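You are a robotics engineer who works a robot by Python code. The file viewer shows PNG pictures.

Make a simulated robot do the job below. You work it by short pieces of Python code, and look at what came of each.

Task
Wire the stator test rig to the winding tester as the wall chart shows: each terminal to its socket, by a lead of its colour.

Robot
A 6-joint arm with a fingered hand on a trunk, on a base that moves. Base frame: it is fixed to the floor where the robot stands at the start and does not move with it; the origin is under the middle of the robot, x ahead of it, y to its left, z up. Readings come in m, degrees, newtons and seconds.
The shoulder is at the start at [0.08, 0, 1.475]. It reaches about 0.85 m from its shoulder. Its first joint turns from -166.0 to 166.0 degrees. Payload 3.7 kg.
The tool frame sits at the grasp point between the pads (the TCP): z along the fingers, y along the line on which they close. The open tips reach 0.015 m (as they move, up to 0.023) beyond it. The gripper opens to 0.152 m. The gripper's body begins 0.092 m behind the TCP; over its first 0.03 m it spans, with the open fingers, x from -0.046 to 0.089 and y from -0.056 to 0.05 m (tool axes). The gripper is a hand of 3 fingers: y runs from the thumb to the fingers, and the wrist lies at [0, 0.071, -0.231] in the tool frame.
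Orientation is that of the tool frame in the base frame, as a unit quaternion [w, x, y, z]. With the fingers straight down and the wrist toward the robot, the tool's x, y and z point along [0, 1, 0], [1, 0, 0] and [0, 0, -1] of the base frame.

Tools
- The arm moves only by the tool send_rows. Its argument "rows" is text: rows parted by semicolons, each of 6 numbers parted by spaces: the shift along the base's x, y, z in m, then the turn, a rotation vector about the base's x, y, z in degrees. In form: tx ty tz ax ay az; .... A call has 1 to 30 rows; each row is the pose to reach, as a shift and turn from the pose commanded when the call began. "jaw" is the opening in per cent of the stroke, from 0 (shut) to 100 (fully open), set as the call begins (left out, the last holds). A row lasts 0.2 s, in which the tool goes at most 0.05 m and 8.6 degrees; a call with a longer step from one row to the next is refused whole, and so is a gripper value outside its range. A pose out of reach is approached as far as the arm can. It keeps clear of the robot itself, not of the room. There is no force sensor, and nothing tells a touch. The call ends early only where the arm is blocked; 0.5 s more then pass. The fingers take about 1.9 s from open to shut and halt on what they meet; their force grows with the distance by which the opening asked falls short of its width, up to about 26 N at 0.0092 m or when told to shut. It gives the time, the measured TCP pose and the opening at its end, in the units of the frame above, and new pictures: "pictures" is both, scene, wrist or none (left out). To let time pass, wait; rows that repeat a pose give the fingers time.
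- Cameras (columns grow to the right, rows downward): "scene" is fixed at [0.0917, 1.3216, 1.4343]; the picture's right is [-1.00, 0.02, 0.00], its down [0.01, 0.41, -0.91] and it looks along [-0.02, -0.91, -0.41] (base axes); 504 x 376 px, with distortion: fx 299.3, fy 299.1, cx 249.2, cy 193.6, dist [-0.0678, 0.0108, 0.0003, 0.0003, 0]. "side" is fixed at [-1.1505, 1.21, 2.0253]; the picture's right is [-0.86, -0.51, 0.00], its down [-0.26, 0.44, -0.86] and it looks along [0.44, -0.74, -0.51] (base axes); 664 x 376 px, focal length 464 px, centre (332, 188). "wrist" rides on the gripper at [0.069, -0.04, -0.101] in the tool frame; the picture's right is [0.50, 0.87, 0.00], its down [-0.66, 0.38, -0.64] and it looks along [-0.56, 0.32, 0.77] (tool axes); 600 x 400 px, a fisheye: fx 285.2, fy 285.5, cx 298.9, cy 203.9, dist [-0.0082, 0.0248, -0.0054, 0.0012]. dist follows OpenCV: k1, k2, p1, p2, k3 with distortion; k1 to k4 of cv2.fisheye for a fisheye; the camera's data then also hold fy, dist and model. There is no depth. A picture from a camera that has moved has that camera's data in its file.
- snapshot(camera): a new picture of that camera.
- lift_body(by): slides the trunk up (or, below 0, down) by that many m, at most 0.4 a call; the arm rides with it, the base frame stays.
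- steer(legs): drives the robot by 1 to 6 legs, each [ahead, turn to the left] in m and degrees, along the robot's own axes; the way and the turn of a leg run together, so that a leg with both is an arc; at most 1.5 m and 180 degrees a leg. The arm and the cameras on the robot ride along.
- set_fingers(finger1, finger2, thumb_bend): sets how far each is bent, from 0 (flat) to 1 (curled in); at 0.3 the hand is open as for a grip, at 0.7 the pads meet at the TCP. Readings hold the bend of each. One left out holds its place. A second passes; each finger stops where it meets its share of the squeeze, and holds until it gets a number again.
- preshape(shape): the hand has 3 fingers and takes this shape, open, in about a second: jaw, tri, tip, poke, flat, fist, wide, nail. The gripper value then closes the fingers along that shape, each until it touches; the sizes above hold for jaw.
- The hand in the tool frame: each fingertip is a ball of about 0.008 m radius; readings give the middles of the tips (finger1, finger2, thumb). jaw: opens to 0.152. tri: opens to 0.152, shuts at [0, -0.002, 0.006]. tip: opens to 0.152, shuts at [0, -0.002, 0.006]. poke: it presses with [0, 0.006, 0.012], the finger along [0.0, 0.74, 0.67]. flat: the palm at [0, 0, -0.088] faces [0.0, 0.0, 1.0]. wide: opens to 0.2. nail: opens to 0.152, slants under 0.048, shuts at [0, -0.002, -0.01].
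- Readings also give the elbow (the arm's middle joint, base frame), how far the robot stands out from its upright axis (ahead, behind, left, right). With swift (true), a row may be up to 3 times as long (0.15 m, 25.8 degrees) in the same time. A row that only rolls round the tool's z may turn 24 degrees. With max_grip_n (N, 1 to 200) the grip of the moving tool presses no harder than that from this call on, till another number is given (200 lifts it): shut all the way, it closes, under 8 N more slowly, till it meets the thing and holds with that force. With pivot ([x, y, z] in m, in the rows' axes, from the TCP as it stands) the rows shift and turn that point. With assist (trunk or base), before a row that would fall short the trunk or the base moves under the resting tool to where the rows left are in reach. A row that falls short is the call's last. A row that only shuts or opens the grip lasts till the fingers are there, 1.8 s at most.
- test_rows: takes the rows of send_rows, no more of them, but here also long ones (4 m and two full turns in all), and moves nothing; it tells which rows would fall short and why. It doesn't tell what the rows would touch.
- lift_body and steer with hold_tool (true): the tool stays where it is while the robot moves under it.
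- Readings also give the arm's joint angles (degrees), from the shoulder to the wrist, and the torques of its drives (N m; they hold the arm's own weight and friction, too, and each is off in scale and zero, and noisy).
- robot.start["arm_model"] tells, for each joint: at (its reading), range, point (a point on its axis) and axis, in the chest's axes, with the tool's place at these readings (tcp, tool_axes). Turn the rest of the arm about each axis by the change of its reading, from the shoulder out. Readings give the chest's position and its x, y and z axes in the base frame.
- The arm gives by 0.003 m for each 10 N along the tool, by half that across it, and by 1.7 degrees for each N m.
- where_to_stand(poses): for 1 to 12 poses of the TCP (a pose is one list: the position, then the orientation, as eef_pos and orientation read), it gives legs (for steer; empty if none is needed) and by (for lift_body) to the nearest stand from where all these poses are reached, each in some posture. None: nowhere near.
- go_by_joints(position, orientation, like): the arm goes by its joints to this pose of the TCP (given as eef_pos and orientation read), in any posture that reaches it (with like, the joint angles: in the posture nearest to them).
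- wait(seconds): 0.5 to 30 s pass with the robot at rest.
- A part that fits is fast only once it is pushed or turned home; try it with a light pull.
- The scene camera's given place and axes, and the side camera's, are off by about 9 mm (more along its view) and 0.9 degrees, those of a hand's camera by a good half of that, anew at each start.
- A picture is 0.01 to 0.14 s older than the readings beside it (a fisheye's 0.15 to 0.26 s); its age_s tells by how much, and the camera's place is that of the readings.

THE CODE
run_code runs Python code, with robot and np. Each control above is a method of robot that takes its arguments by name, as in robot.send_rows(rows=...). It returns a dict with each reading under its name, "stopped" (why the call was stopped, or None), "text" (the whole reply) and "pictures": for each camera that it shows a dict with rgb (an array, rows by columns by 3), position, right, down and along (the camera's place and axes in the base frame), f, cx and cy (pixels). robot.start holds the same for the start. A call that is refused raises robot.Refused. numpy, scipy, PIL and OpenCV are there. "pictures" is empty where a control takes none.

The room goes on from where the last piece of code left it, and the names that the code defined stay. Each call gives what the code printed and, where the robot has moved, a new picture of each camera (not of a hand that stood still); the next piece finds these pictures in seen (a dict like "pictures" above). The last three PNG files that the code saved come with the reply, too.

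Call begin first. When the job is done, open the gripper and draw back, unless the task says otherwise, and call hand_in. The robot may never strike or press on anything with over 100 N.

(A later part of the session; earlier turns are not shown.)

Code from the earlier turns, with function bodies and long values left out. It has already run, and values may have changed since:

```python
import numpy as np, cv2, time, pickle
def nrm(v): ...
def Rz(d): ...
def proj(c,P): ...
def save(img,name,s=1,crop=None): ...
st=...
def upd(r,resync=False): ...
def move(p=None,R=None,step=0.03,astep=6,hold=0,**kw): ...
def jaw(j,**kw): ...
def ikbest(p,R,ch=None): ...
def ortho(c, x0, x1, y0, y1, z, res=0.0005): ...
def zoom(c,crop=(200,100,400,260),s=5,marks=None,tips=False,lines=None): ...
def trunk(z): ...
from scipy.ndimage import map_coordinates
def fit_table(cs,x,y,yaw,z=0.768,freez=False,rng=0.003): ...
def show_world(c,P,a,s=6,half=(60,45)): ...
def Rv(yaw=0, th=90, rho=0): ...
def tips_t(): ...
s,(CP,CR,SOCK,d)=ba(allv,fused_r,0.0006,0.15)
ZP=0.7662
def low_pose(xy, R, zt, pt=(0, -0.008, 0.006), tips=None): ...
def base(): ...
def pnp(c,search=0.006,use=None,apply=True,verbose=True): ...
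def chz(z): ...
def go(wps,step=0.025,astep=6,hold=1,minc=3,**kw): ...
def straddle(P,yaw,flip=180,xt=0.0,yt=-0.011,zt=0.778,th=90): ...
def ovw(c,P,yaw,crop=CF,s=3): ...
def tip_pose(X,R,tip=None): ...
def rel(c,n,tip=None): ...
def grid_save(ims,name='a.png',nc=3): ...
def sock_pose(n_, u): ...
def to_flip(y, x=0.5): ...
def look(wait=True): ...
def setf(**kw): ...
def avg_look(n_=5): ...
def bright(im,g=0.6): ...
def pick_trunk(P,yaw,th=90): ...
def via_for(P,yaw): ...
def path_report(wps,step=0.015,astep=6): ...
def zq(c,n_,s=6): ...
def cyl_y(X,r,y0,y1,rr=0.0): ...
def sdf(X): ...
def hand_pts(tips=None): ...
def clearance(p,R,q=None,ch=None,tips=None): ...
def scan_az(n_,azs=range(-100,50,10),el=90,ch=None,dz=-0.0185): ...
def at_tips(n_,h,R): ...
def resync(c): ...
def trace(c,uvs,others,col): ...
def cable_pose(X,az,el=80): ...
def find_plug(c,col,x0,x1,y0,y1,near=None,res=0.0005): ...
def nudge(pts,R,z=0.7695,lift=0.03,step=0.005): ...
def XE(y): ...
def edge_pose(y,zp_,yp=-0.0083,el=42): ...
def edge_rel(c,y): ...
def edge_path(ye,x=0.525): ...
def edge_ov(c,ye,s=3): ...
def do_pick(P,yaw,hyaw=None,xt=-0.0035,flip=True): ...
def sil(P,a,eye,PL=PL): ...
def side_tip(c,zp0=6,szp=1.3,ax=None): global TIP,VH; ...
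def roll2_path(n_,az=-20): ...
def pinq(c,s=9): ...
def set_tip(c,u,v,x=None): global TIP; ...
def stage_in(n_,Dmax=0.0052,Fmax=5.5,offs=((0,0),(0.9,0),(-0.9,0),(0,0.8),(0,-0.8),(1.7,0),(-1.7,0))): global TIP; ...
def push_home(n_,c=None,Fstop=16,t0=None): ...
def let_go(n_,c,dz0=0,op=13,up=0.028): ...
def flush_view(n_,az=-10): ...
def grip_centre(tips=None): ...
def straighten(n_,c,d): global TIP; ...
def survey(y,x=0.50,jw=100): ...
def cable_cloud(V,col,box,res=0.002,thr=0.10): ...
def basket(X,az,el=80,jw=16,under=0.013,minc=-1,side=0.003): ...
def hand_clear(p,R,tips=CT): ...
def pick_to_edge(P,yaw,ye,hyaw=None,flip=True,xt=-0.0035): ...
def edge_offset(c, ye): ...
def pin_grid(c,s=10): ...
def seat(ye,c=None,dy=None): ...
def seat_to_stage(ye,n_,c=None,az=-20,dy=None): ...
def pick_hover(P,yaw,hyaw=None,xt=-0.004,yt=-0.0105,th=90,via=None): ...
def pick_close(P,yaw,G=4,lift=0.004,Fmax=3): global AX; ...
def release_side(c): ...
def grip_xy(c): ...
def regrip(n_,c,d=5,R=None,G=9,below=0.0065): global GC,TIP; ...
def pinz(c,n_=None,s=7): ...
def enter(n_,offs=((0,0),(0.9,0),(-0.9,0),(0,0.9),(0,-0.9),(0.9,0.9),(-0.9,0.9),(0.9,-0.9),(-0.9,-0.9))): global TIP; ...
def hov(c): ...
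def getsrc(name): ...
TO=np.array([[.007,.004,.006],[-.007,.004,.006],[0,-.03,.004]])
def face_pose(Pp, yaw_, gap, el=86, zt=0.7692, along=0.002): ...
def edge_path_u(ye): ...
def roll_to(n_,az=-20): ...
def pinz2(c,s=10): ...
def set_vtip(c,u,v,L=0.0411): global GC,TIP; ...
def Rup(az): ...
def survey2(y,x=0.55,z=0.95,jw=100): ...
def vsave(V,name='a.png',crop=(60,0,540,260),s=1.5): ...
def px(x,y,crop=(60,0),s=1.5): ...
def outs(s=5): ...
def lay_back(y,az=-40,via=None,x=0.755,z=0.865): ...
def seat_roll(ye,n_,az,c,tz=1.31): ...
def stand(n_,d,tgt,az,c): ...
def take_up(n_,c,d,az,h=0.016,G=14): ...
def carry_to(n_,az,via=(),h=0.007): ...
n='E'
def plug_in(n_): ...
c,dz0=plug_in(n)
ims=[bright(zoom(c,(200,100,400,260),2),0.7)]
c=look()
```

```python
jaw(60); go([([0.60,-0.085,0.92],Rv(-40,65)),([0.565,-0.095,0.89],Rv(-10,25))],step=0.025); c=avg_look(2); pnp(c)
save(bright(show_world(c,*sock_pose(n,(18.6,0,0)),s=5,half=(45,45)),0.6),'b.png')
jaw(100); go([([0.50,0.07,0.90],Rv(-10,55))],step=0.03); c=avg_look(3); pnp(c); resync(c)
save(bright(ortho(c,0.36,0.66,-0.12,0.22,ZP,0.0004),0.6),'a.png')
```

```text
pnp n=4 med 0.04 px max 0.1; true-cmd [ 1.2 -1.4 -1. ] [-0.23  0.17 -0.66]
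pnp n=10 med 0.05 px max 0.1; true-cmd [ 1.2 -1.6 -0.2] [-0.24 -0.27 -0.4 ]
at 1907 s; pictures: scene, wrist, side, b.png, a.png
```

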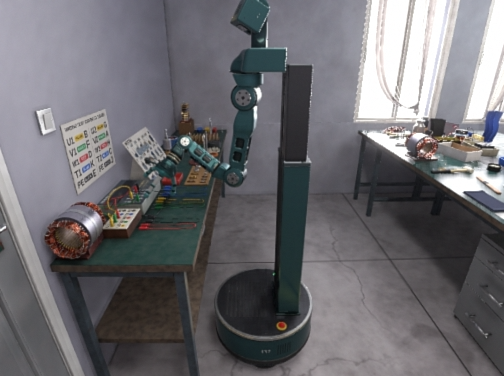

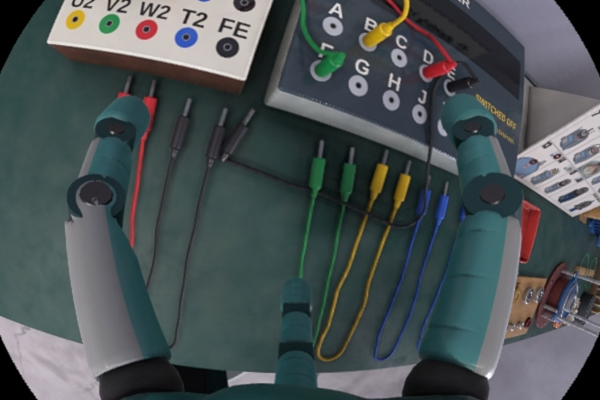

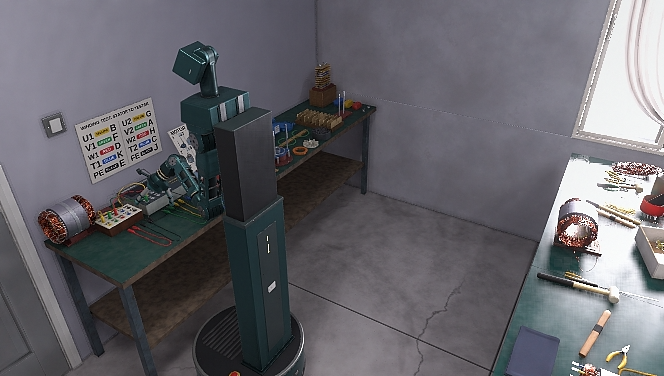

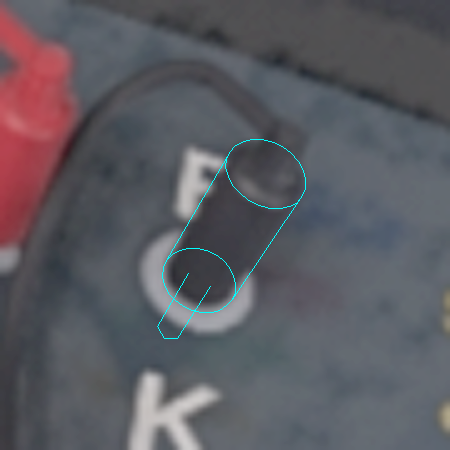

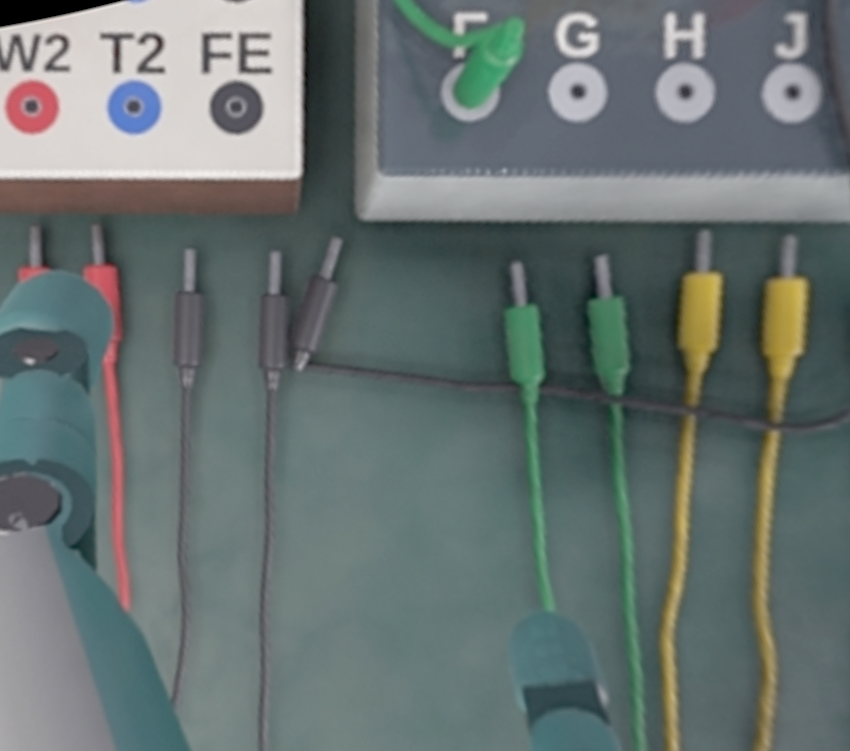

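```python
def hook(pts,R=None,zt=0.7690,step=0.006):
    R=Rv(-20,75) if R is None else R
    jaw(0,max_grip_n=5); T_=np.array([[6.8,3.9,6.5],[-6.8,3.9,6.5],[0,-6.8,6.5]])/1000
    Ps=[low_pose(np.array(q),R,zt,pt=(0,0,0.006),tips=T_) for q in pts]; print([clearance(p,R,tips=T_) for p in Ps[:1]])
    go([(Ps[0]+[-0.005,0,0.05],R),(Ps[0]+[0,0,0.02],R)],step=0.03,minc=0); c=look(); pnp(c); dev=c['fp']-c['cp']
    go([(Ps[0]-dev,R)],step=0.008,minc=-1); ims=[bright(zoom(look(),(180,80,420,290),1.5),0.7)]
    for p in Ps[1:]:
        go([(p-dev,R)],step=step,minc=-1); ims.append(bright(zoom(look(),(180,80,420,290),1.5),0.7))
    d=nrm(Ps[-1]-Ps[-2]); move(st.p-d*0.006,step=0.006); move(st.p+[0,0,0.03],step=0.01); grid_save(ims,'b.png',nc=4)
def table_view(y,x=0.50,y0=None,y1=None,x0=0.38,x1=0.62,jw=100,R=None):
    go([([x,y,0.89],R if R is not None else Rv(-10,58))],step=0.03); jaw(jw); c=avg_look(2); pnp(c); resync(c)
    y0=y-0.17 if y0 is None else y0; y1=y+0.15 if y1 is None else y1
    o=bright(ortho(c,x0,x1,y0,y1,ZP,0.0004),0.65).copy()
    for yy in np.arange(np.ceil(y0/0.05)*0.05,y1,0.05):
        j=int((y1-yy)/0.0004); cv2.line(o,(j,0),(j,12),(255,255,0),1); cv2.putText(o,'%.2f'%yy,(j-15,25),0,0.4,(255,255,0),1)
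    for xx in np.arange(np.ceil(x0/0.05)*0.05,x1,0.05):
        i=int((x1-xx)/0.0004); cv2.line(o,(0,i),(12,i),(255,255,0),1); cv2.putText(o,'%.2f'%xx,(14,i+4),0,0.4,(255,255,0),1)
    st.ov=(x1,y1); save(o,'a.png'); return c
def ov(j,i): return st.ov[0]-i*0.0004, st.ov[1]-j*0.0004
hook([(0.532,0.058),(0.492,0.042),(0.458,0.042)],R=Rv(-20,72))
c=table_view(0.07)
```

```text
[(8.9, 'dist1', 'table')]
pnp n=6 med 0.06 px max 0.1; true-cmd [-0.2  0.6 -0.5] [0.14 0.22 0.13]
pnp n=7 med 0.03 px max 0.0; true-cmd [-0.7  1.1 -0.1] [0.26 0.46 0.04]
at 1925 s; pictures: scene, wrist, side, b.png, a.png
```

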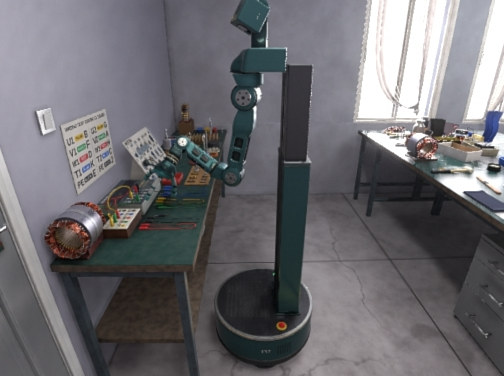

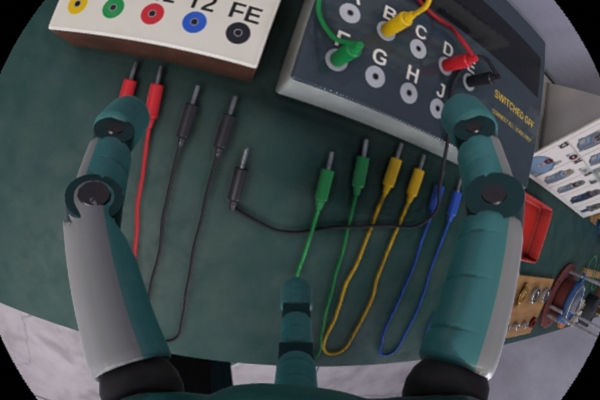

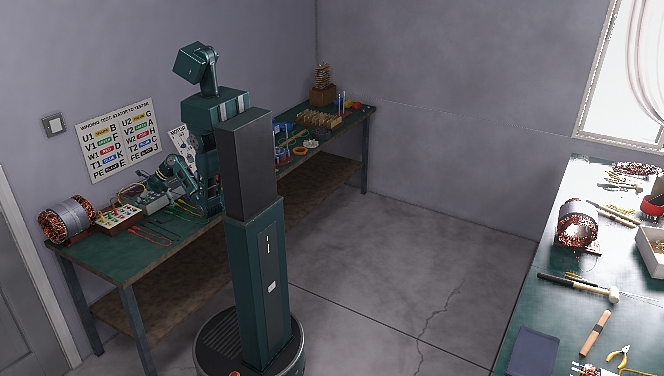

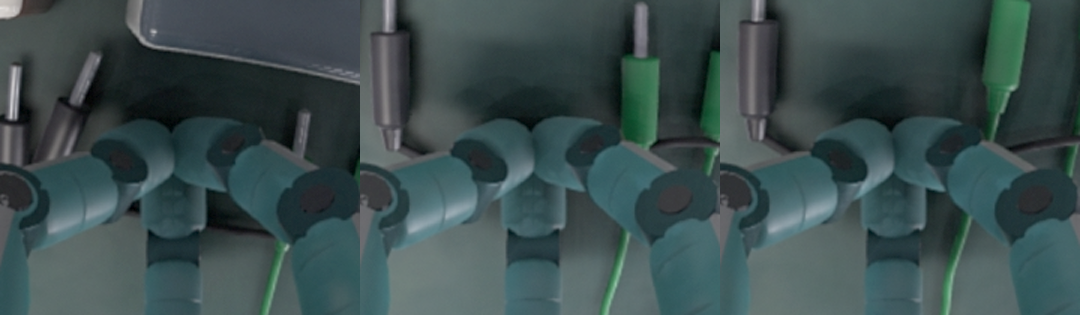

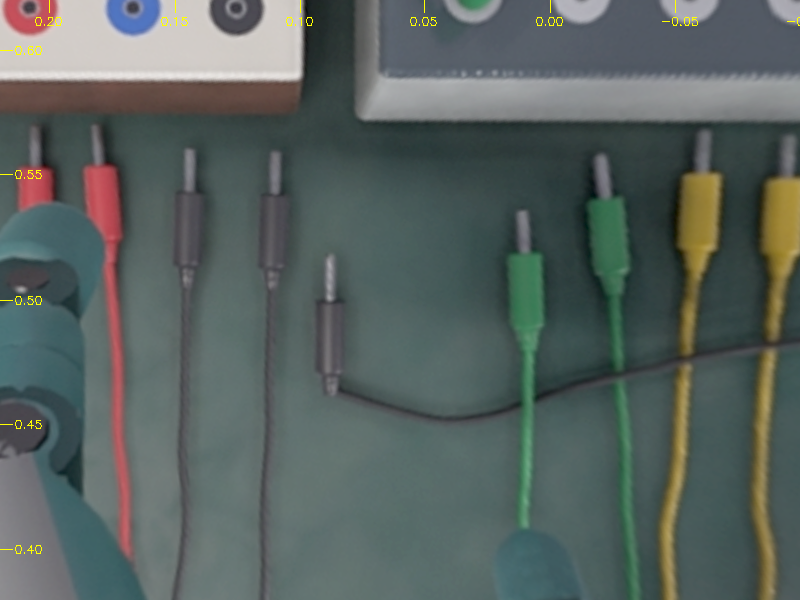

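```python
def pick2(P,yaw,ye,hyaw=None,th=90,flip=True,xt=-0.0035):
    if flip: jaw(20); to_flip(np.clip(P[1],base()[1]-0.25,base()[1]+0.08))
    hy=yaw if hyaw is None else hyaw
    if pick_trunk(P,hy,th)<3: raise RuntimeError('no trunk')
    c,P,yaw=pick_hover(P,yaw,hyaw=hyaw,xt=xt,via=via_for(P,hy),th=th); ims=[ovw(c,P,yaw)]
    c,im2,held=pick_close(P,yaw,Fmax=3); ims+=[im2[0],im2[2]]
    if held:
        go(edge_path(ye),step=0.012,astep=5,minc=1); c=look(); print(tips_t(),edge_rel(c,ye)); ims.append(edge_ov(c,ye)[:420])
    grid_save([bright(cv2.resize(i,(330,308)),0.7) for i in ims],nc=4); return c,held
P,yaw,s_=fit_table([c],*ov(330,338),0,z=ZP); print(P,yaw,s_)
ye=0.15; c,held=pick2(P,yaw,ye)
```

```text
[0.4858 0.088  0.7662] 0.07323550836735529 2.3567312467602575
trunk 1.41 margin 21 (now 1.30: 2)
plug [0.4852 0.0884 0.7662] yaw -0.4 score 2.83
clearance at surface (12.0, 'dist0', 'table')
down at 0.7670699156989949 [0.7702 0.7699 0.7704] [-0.1  1.1  5.4]
plug [0.485  0.0884 0.7662] yaw -0.5 score 2.96 tool [ -2.9 -10.8   9.9]
[[5.9, 3.1, 8.9], [-6.2, 2.4, 8.1], [0.2, -20.6, 6.2]]
[[5.9, 3.1, 8.9], [-6.2, 2.4, 8.1], [0.1, -19.0, 6.1]]
HELD
[[6.3, 3.7, 6.6], [-6.1, 4.0, 8.3], [-0.2, -7.7, 5.7]] [-8.7 25.8]
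at 1962 s; pictures: scene, wrist, side, a.png
```

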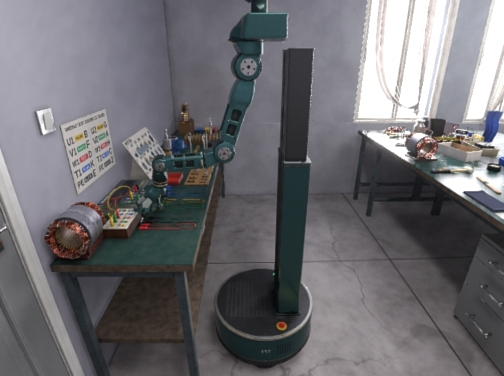

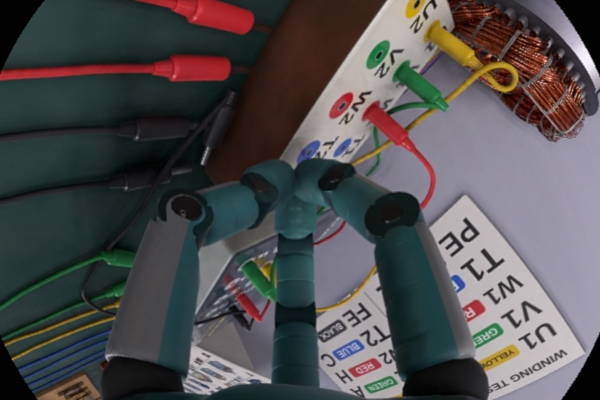

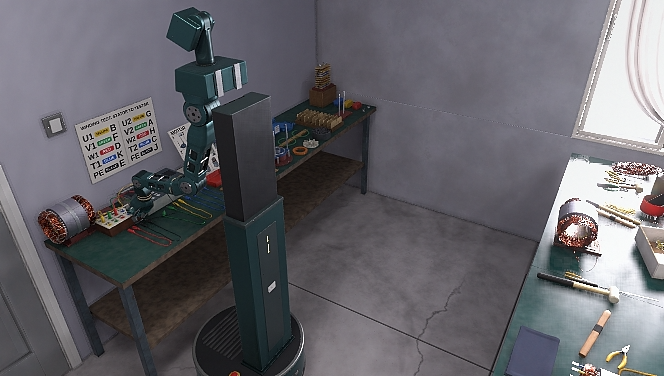

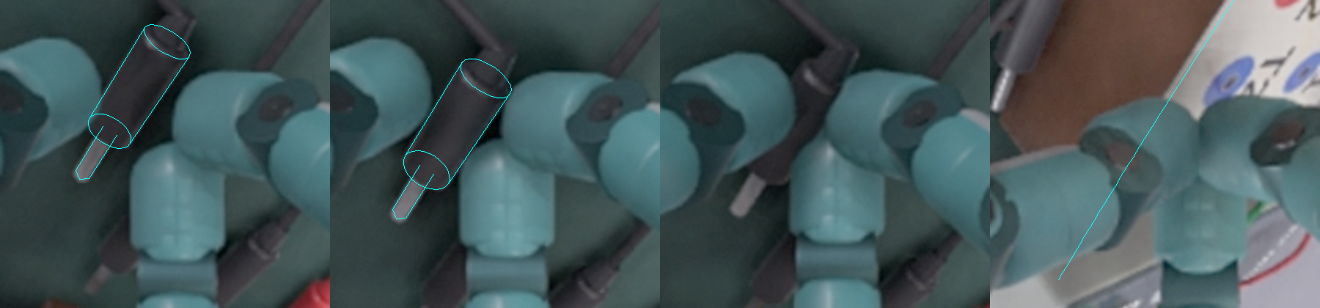

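```python
go([(st.p+[-0.03,0,0.03],Rv(0,42)@Rz(-60)),([0.52,0.12,0.89],Rv(0,45))],step=0.03,astep=8); trunk(1.33)
c=table_view(0.10,x=0.51)
```

```text
pnp n=9 med 0.03 px max 0.1; true-cmd [0.9 0.8 0.1] [-0.05  0.06  0.03]
at 1969 s; pictures: scene, wrist, side, a.png
```

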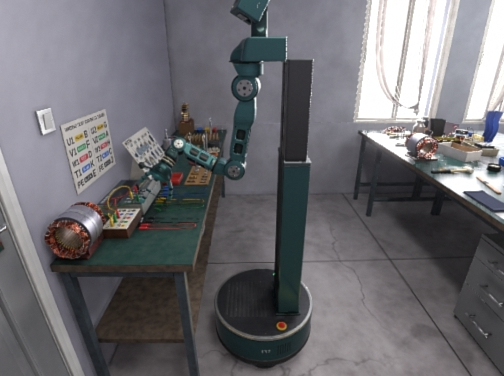

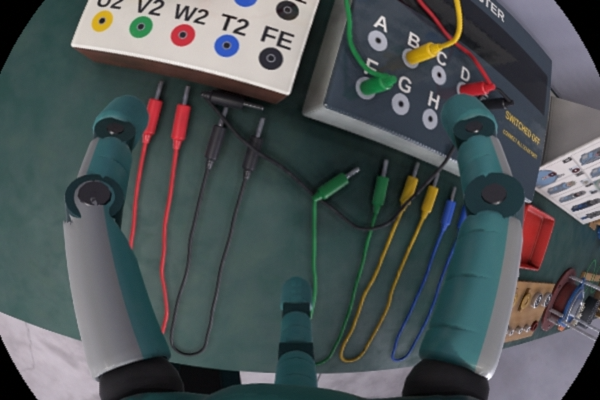

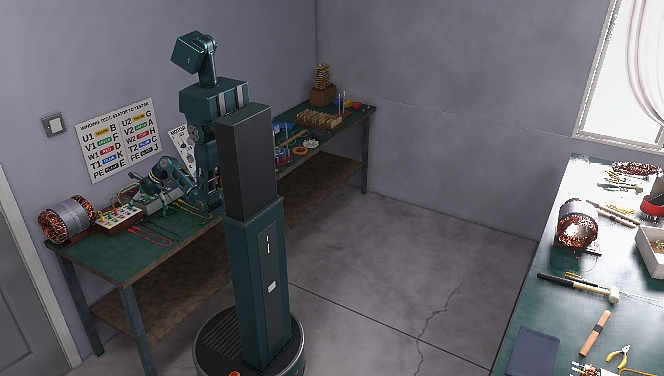

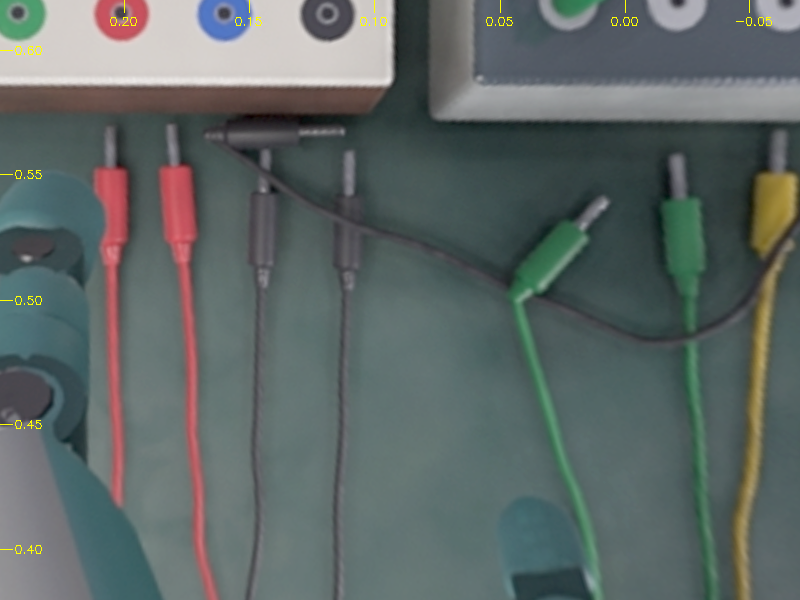

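```python
go([([0.50,0.04,0.815],Rv(-15,50))],step=0.02,minc=0); c=avg_look(3); pnp(c)
uv=proj(c,np.array([0.505,0.035,0.765]))[0].astype(int); a=bright(zoom(c,(uv[0]-80,uv[1]-60,uv[0]+100,uv[1]+60),5),0.6)
save(a,'a.png')
```

```text
pnp n=3 med 0.05 px max 0.0; true-cmd [-0.8  1.5  5.3] [-0.    0.7  -0.61]
at 1971 s; pictures: scene, wrist, side, a.png
```

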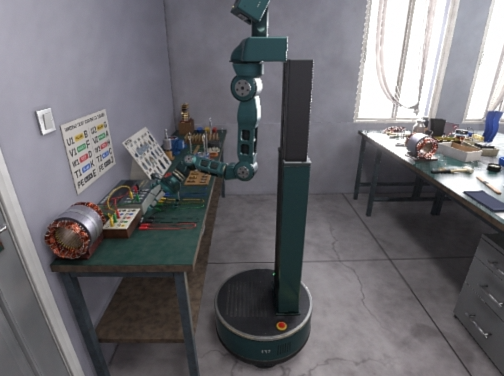

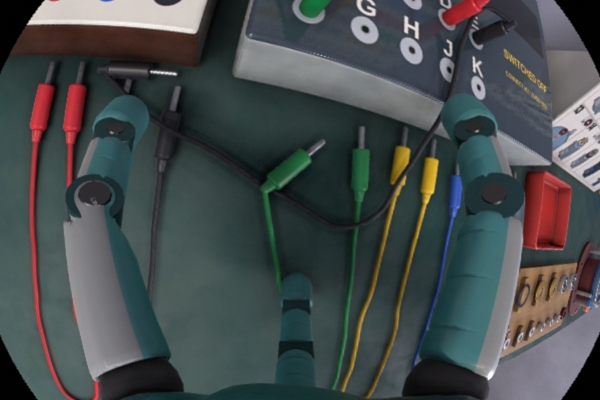

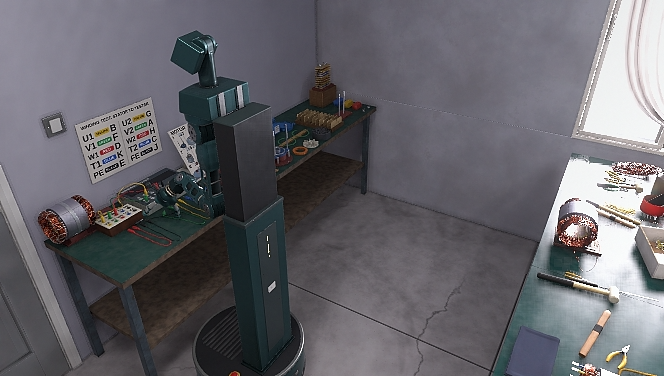

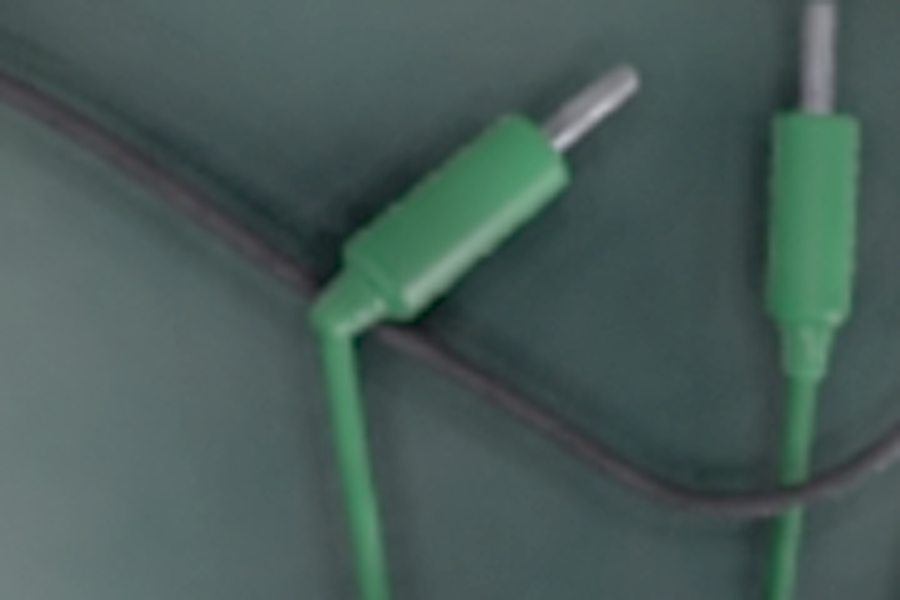

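```python
move(st.p+[0,0,0.05],step=0.01); c=table_view(0.04,x=0.51)
P,yaw=find_plug(c,'green',0.47,0.56,-0.01,0.07,near=(0.516,0.026,0.012))
for hy in (yaw,yaw+7,yaw+14):
    print(round(hy),[round(min(ikbest(*straddle(P,hy,xt=-0.004,yt=-0.0105,zt=zt),chz(zt_))[1] for zt in (0.808,0.765))) for zt_ in (1.30,1.34,1.38,1.41)],hand_clear(*straddle(P,hy,xt=-0.0035,yt=-0.0105,zt=0.770),TO))
```

```text
pnp n=8 med 0.04 px max 0.1; true-cmd [-0.3  0.   1.2] [-0.03 -0.1  -0.3 ]
found [0.5169 0.0301 0.7662] yaw -44.0 scores 0.24 3.46
-44 [-9, -1, -99, -99] (-3.5, 'kn1', 'tester')
-37 [-7, 1, -99, -99] (-3.2, 'kn1', 'tester')
-30 [-4, 3, 11, -99] (-2.3, 'kn1', 'tester')
at 1975 s; pictures: scene, wrist, side, a.png
```

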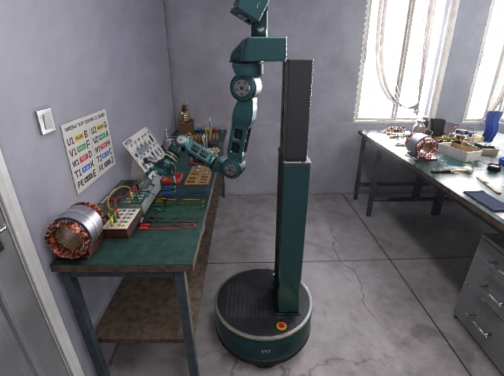

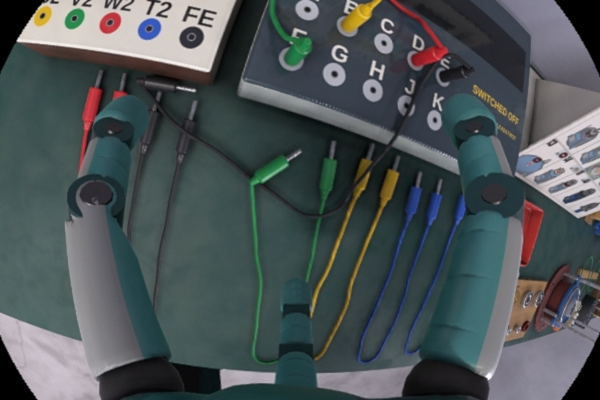

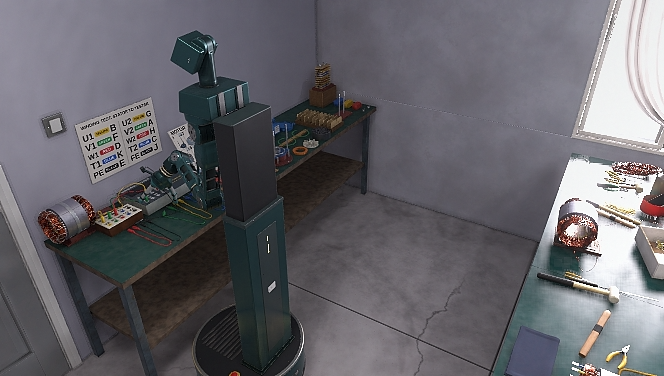

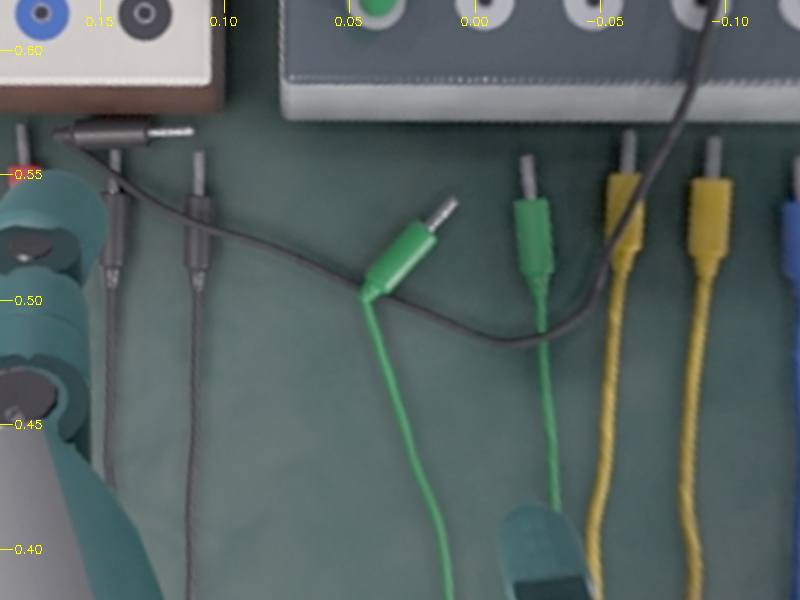

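```python
hy=yaw+180
print([round(min(ikbest(*straddle(P,hy,xt=-0.002,yt=-0.0105,zt=zt),chz(zt_))[1] for zt in (0.808,0.765))) for zt_ in (1.30,1.34,1.38)],hand_clear(*straddle(P,hy,xt=-0.002,yt=-0.0105,zt=0.770),TO))
jaw(20); pick_trunk(P,hy)
c,P,yaw=pick_hover(P,yaw,hyaw=hy,xt=-0.002,via=[([0.51,0.03,0.85],Rv(-35,75))]); ims=[ovw(c,P,yaw)]
c,im2,held=pick_close(P,yaw,Fmax=3); ims+=[im2[0],im2[2]]
grid_save([bright(cv2.resize(i,(330,308)),0.7) for i in ims],nc=4)
```

```text
[25, 32, 39] (12.0, 'dist0', 'table')
trunk 1.34 margin 25 (now 1.33: 24)
plug [0.5162 0.03   0.7662] yaw -42.6 score 3.03
clearance at surface (11.5, 'dist0', 'table')
down at 0.7693 [0.7696 0.7696 0.77  ] [-1.3  0.3  3.7]
plug [0.517  0.0296 0.7662] yaw -42.7 score 3.06 tool [ -0.7 -10.8   9.4]
[[6.3, 2.3, 8.2], [-6.0, 4.2, 8.1], [0.4, -19.2, 6.5]]
[[6.3, 2.3, 8.2], [-6.0, 4.2, 8.1], [0.4, -19.2, 6.5]]
HELD
at 1992 s; pictures: scene, wrist, side, a.png
```

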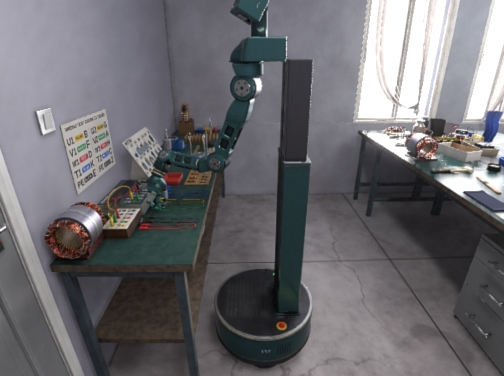

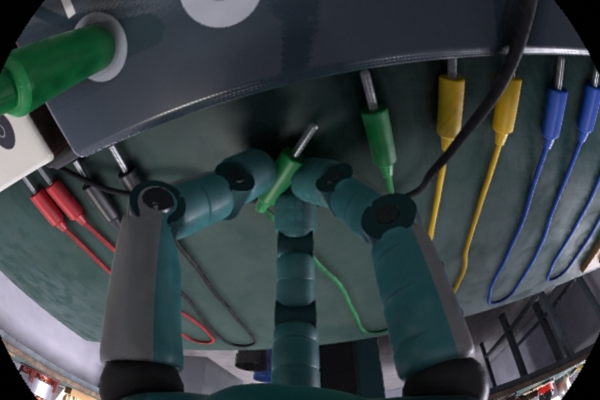

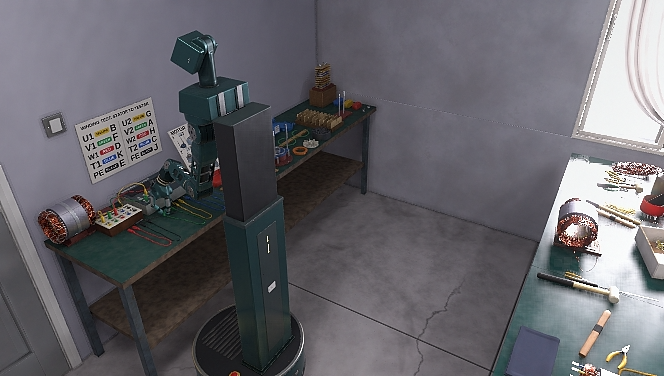

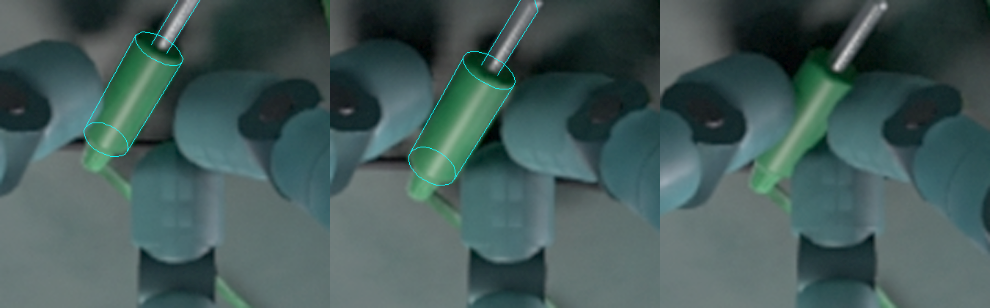

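```python
for x in (0.42,0.44,0.46):
    print(x,[round(min(ikbest(*straddle(np.array([x,0.012,ZP]),0,xt=-0.004,yt=-0.0105,zt=zt),chz(zt_))[1] for zt in (0.808,0.765))) for zt_ in (1.34,1.38,1.41,1.44)])
def put_down(x,y,yaw_,flipped=False,up=0.012):
    hy=yaw_ if flipped else yaw_+180
    p,R=straddle(np.array([x,y,ZP]),hy,xt=-0.001,yt=-0.008,zt=0.7715)
    go([(st.p+[0,0,up],st.R),(p+[0,0,up+0.004],R),(p,R)],step=0.008,astep=4,minc=-2); print(tips_t())
    setf(finger1=0.70,finger2=0.70,thumb_bend=0.605); move(st.p+st.R@[0,0.002,0]+[0,0,0.001],hold=1); move(st.p+[0,0,0.03],step=0.01)
put_down(0.432,0.012,0)
c=table_view(0.05,x=0.49)
```

```text
0.42 [12, 18, 23, 29]
0.44 [13, 19, 24, 30]
0.46 [14, 20, 26, 31]
Traceback (most recent call last):
  File "code257", line 8, in <module>
    put_down(0.432,0.012,0)
    ~~~~~~~~^^^^^^^^^^^^^^^
  File "code257", line 6, in put_down
    go([(st.p+[0,0,up],st.R),(p+[0,0,up+0.004],R),(p,R)],step=0.008,astep=4,minc=-2); print(tips_t())
    ~~^^^^^^^^^^^^^^^^^^^^^^^^^^^^^^^^^^^^^^^^^^^^^^^^^^^^^^^^^^^^^^^^^^^^^^^^^^^^^^
RuntimeError: path margin 2 jump 3
at 1992 s; pictures: none, as the robot has not moved
```

```python
put_down(0.432,0.014,-16)
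c=table_view(0.05,x=0.49)
```

```text
[[6.3, 2.3, 8.2], [-5.7, 2.8, 8.1], [0.4, -19.2, 6.5]]
pnp n=4 med 0.04 px max 0.1; true-cmd [-0.4 -0.4 -0.2] [0.33 0.04 0.34]
at 2004 s; pictures: scene, wrist, side, a.png
```

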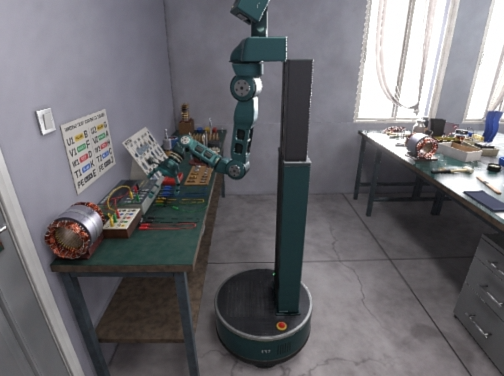

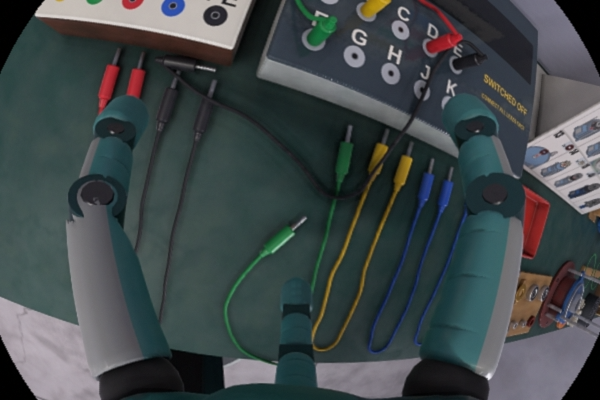

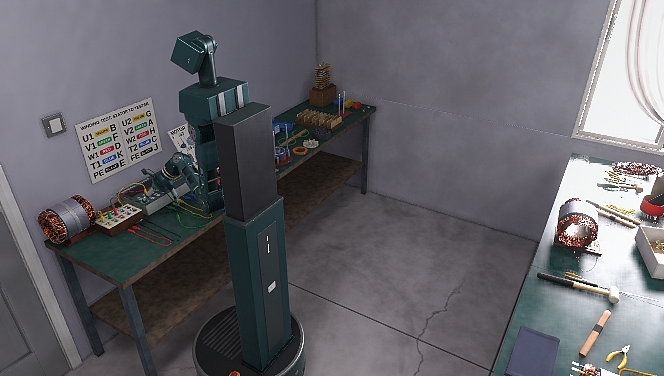

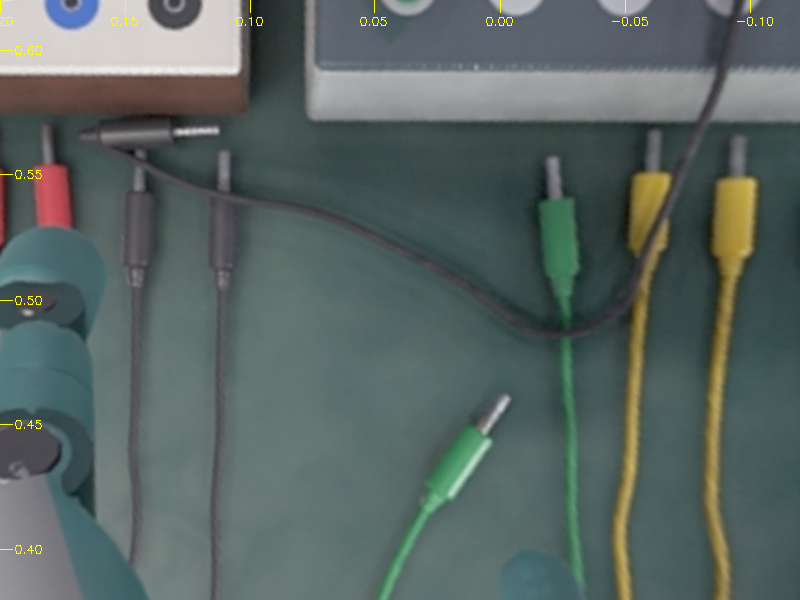

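```python
V=[c]
for p,R in (([0.50,0.06,0.87],Rv(0,30)),([0.53,0.075,0.865],Rv(-35,80))):
    go([(p,R)],step=0.03,astep=8); v=avg_look(2); pnp(v); V.append(v)
def dark_tri(V,y,xr=(0.46,0.57),zr=(0.760,0.83),w=0.006):
    xs=np.arange(*xr,0.0005); zs=np.arange(*zr,0.0005); Xg,Zg=np.meshgrid(xs,zs,indexing='ij'); S=np.ones(Xg.size)
    for v in V:
        im=v['rgb'].astype(np.float32); g=im[...,1]; m=np.clip(cv2.GaussianBlur(g,(0,0),5)-cv2.GaussianBlur(g,(0,0),1.2),0,None)*(im[...,1]-im[...,0]<8)
        u=proj(v,np.c_[Xg.ravel(),np.full(Xg.size,y),Zg.ravel()]); S*=map_coordinates(cv2.GaussianBlur(m,(0,0),1),[u[:,1],u[:,0]],order=1)
    i=np.argmax(S); return round(Xg.ravel()[i],4),y,round(Zg.ravel()[i],4),round(float(S[i]**(1/len(V))),1)
for y in (0.09,0.07,0.05,0.03,0.01,-0.01): print(dark_tri(V,y))
vsave([dict(rgb=bright(v['rgb'],0.7)) for v in V[1:]],crop=(120,20,480,260),s=2)
```

```text
pnp n=12 med 0.06 px max 0.2; true-cmd [ 0.4  0.3 -0.4] [-0.3   0.13 -0.4 ]
pnp n=8 med 0.04 px max 0.1; true-cmd [ 0.8  0.1 -0.7] [-0.15  0.14 -0.17]
(np.float64(0.5375), 0.09, np.float64(0.7765), 8.3)
(np.float64(0.533), 0.07, np.float64(0.778), 7.1)
(np.float64(0.5245), 0.05, np.float64(0.7765), 5.7)
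(np.float64(0.515), 0.03, np.float64(0.7735), 4.9)
(np.float64(0.5035), 0.01, np.float64(0.7685), 4.6)
(np.float64(0.5235), -0.01, np.float64(0.8295), 4.9)
at 2008 s; pictures: scene, wrist, side, a.png
```

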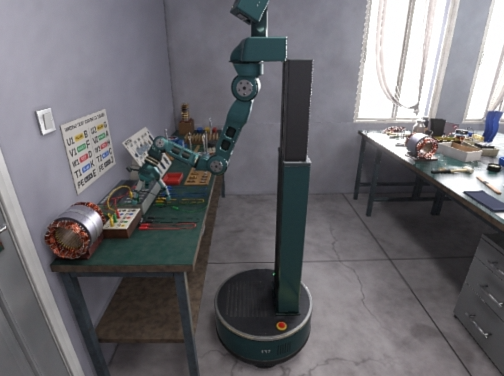

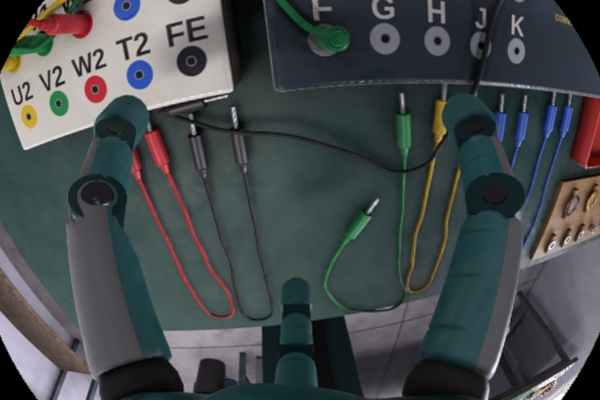

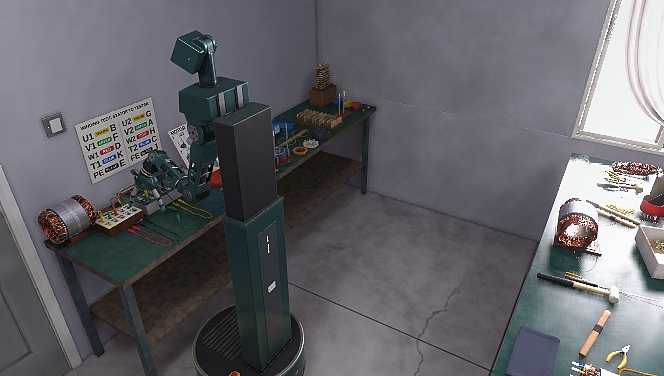

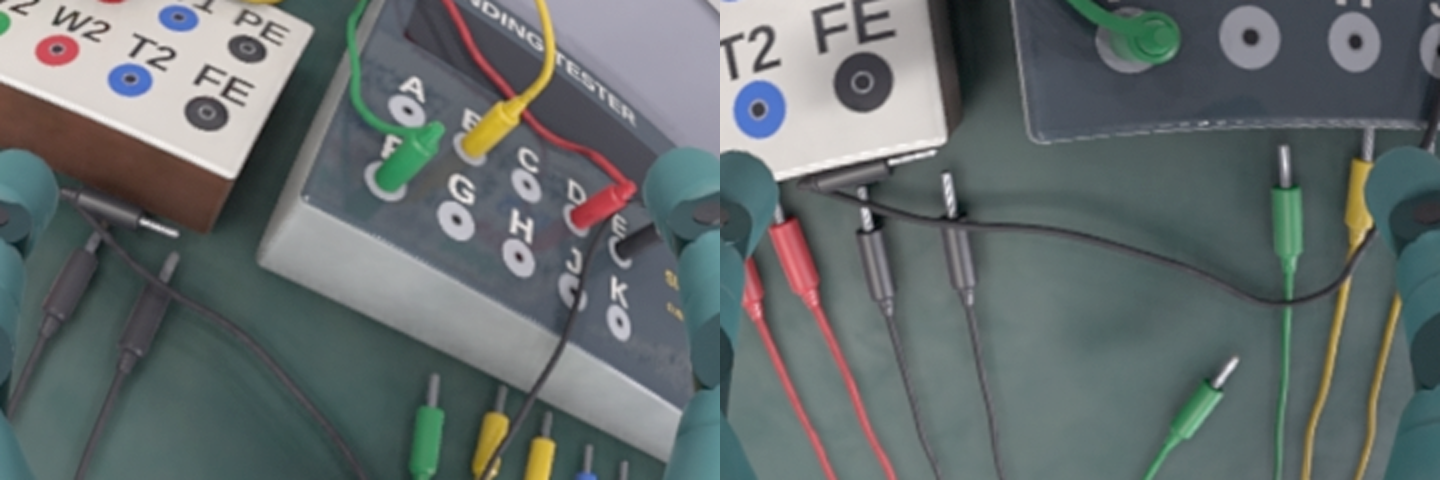

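```python
X=[0.531,0.065,0.778]
jaw(14); ims=basket(X,-50,el=84,jw=13,under=0.0075,minc=-1)
go([([0.53,0.08,0.83],Rv(-50,78)),([0.535,0.11,0.90],Rv(-45,65))],step=0.012); c=look(); ims.append(zoom(c,(180,90,420,290),2))
grid_save([bright(i,0.7) for i in ims]); save(outs(),'b.png')
```

```text
[[4.6, 3.7, 8.5], [-6.3, 3.1, 7.1], [0.4, -4.2, 8.1]]
at 2020 s; pictures: scene, wrist, side, a.png, b.png
```

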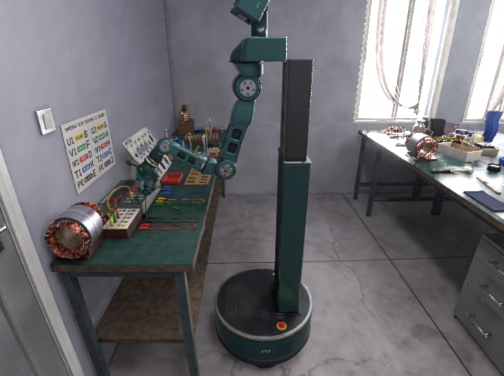

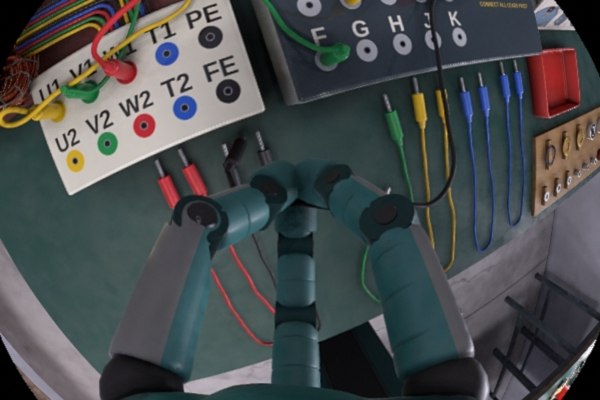

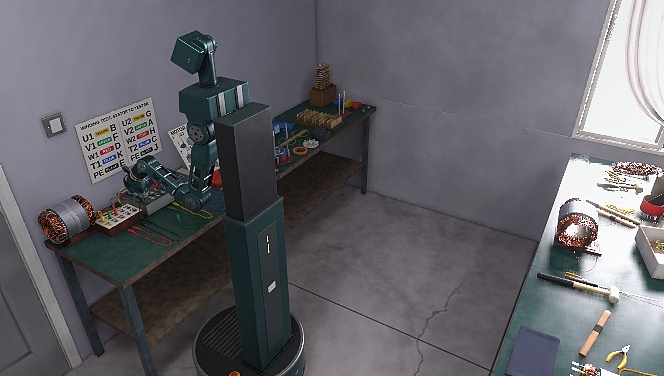

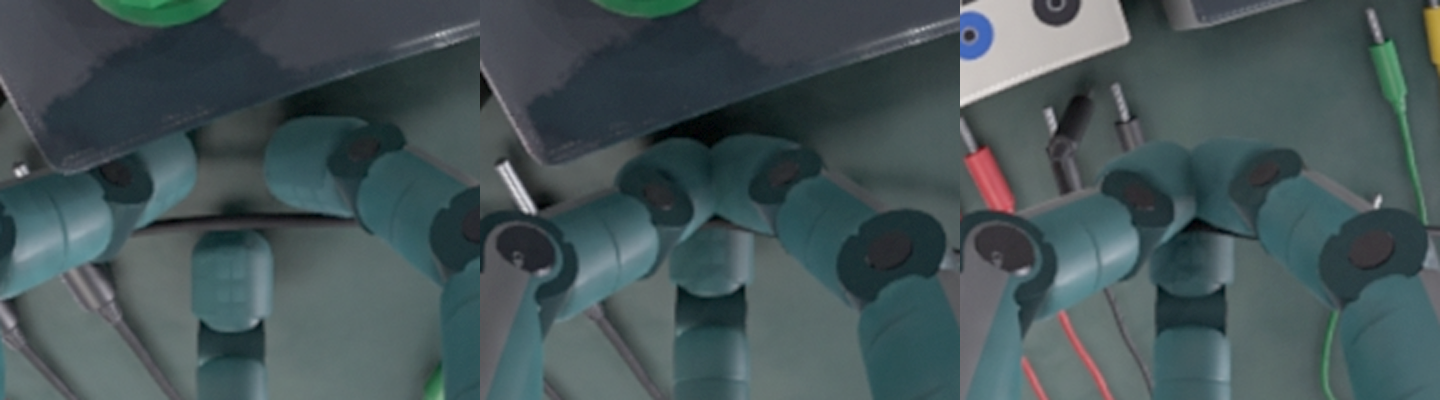

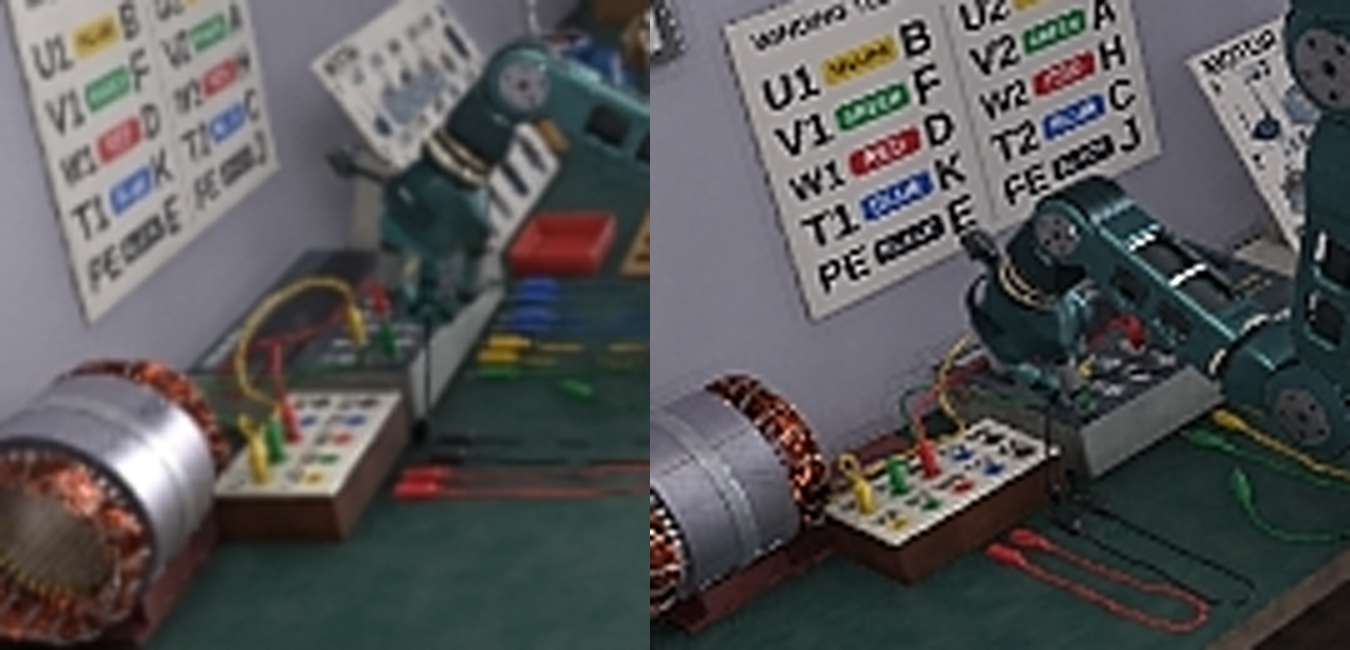

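```python
go([([0.54,0.105,0.945],Rv(-45,62)),([0.515,0.05,0.945],Rv(-45,62))],step=0.008); upd(robot.wait(seconds=1.5)); c=look(); pnp(c)
save(bright(zoom(c,(180,90,420,290),3),0.7),'a.png'); save(outs(),'b.png')
```

```text
pnp n=12 med 0.04 px max 0.1; true-cmd [ 0.8  1.2 -0.7] [-0.21  0.    0.05]
at 2025 s; pictures: scene, wrist, side, a.png, b.png
```

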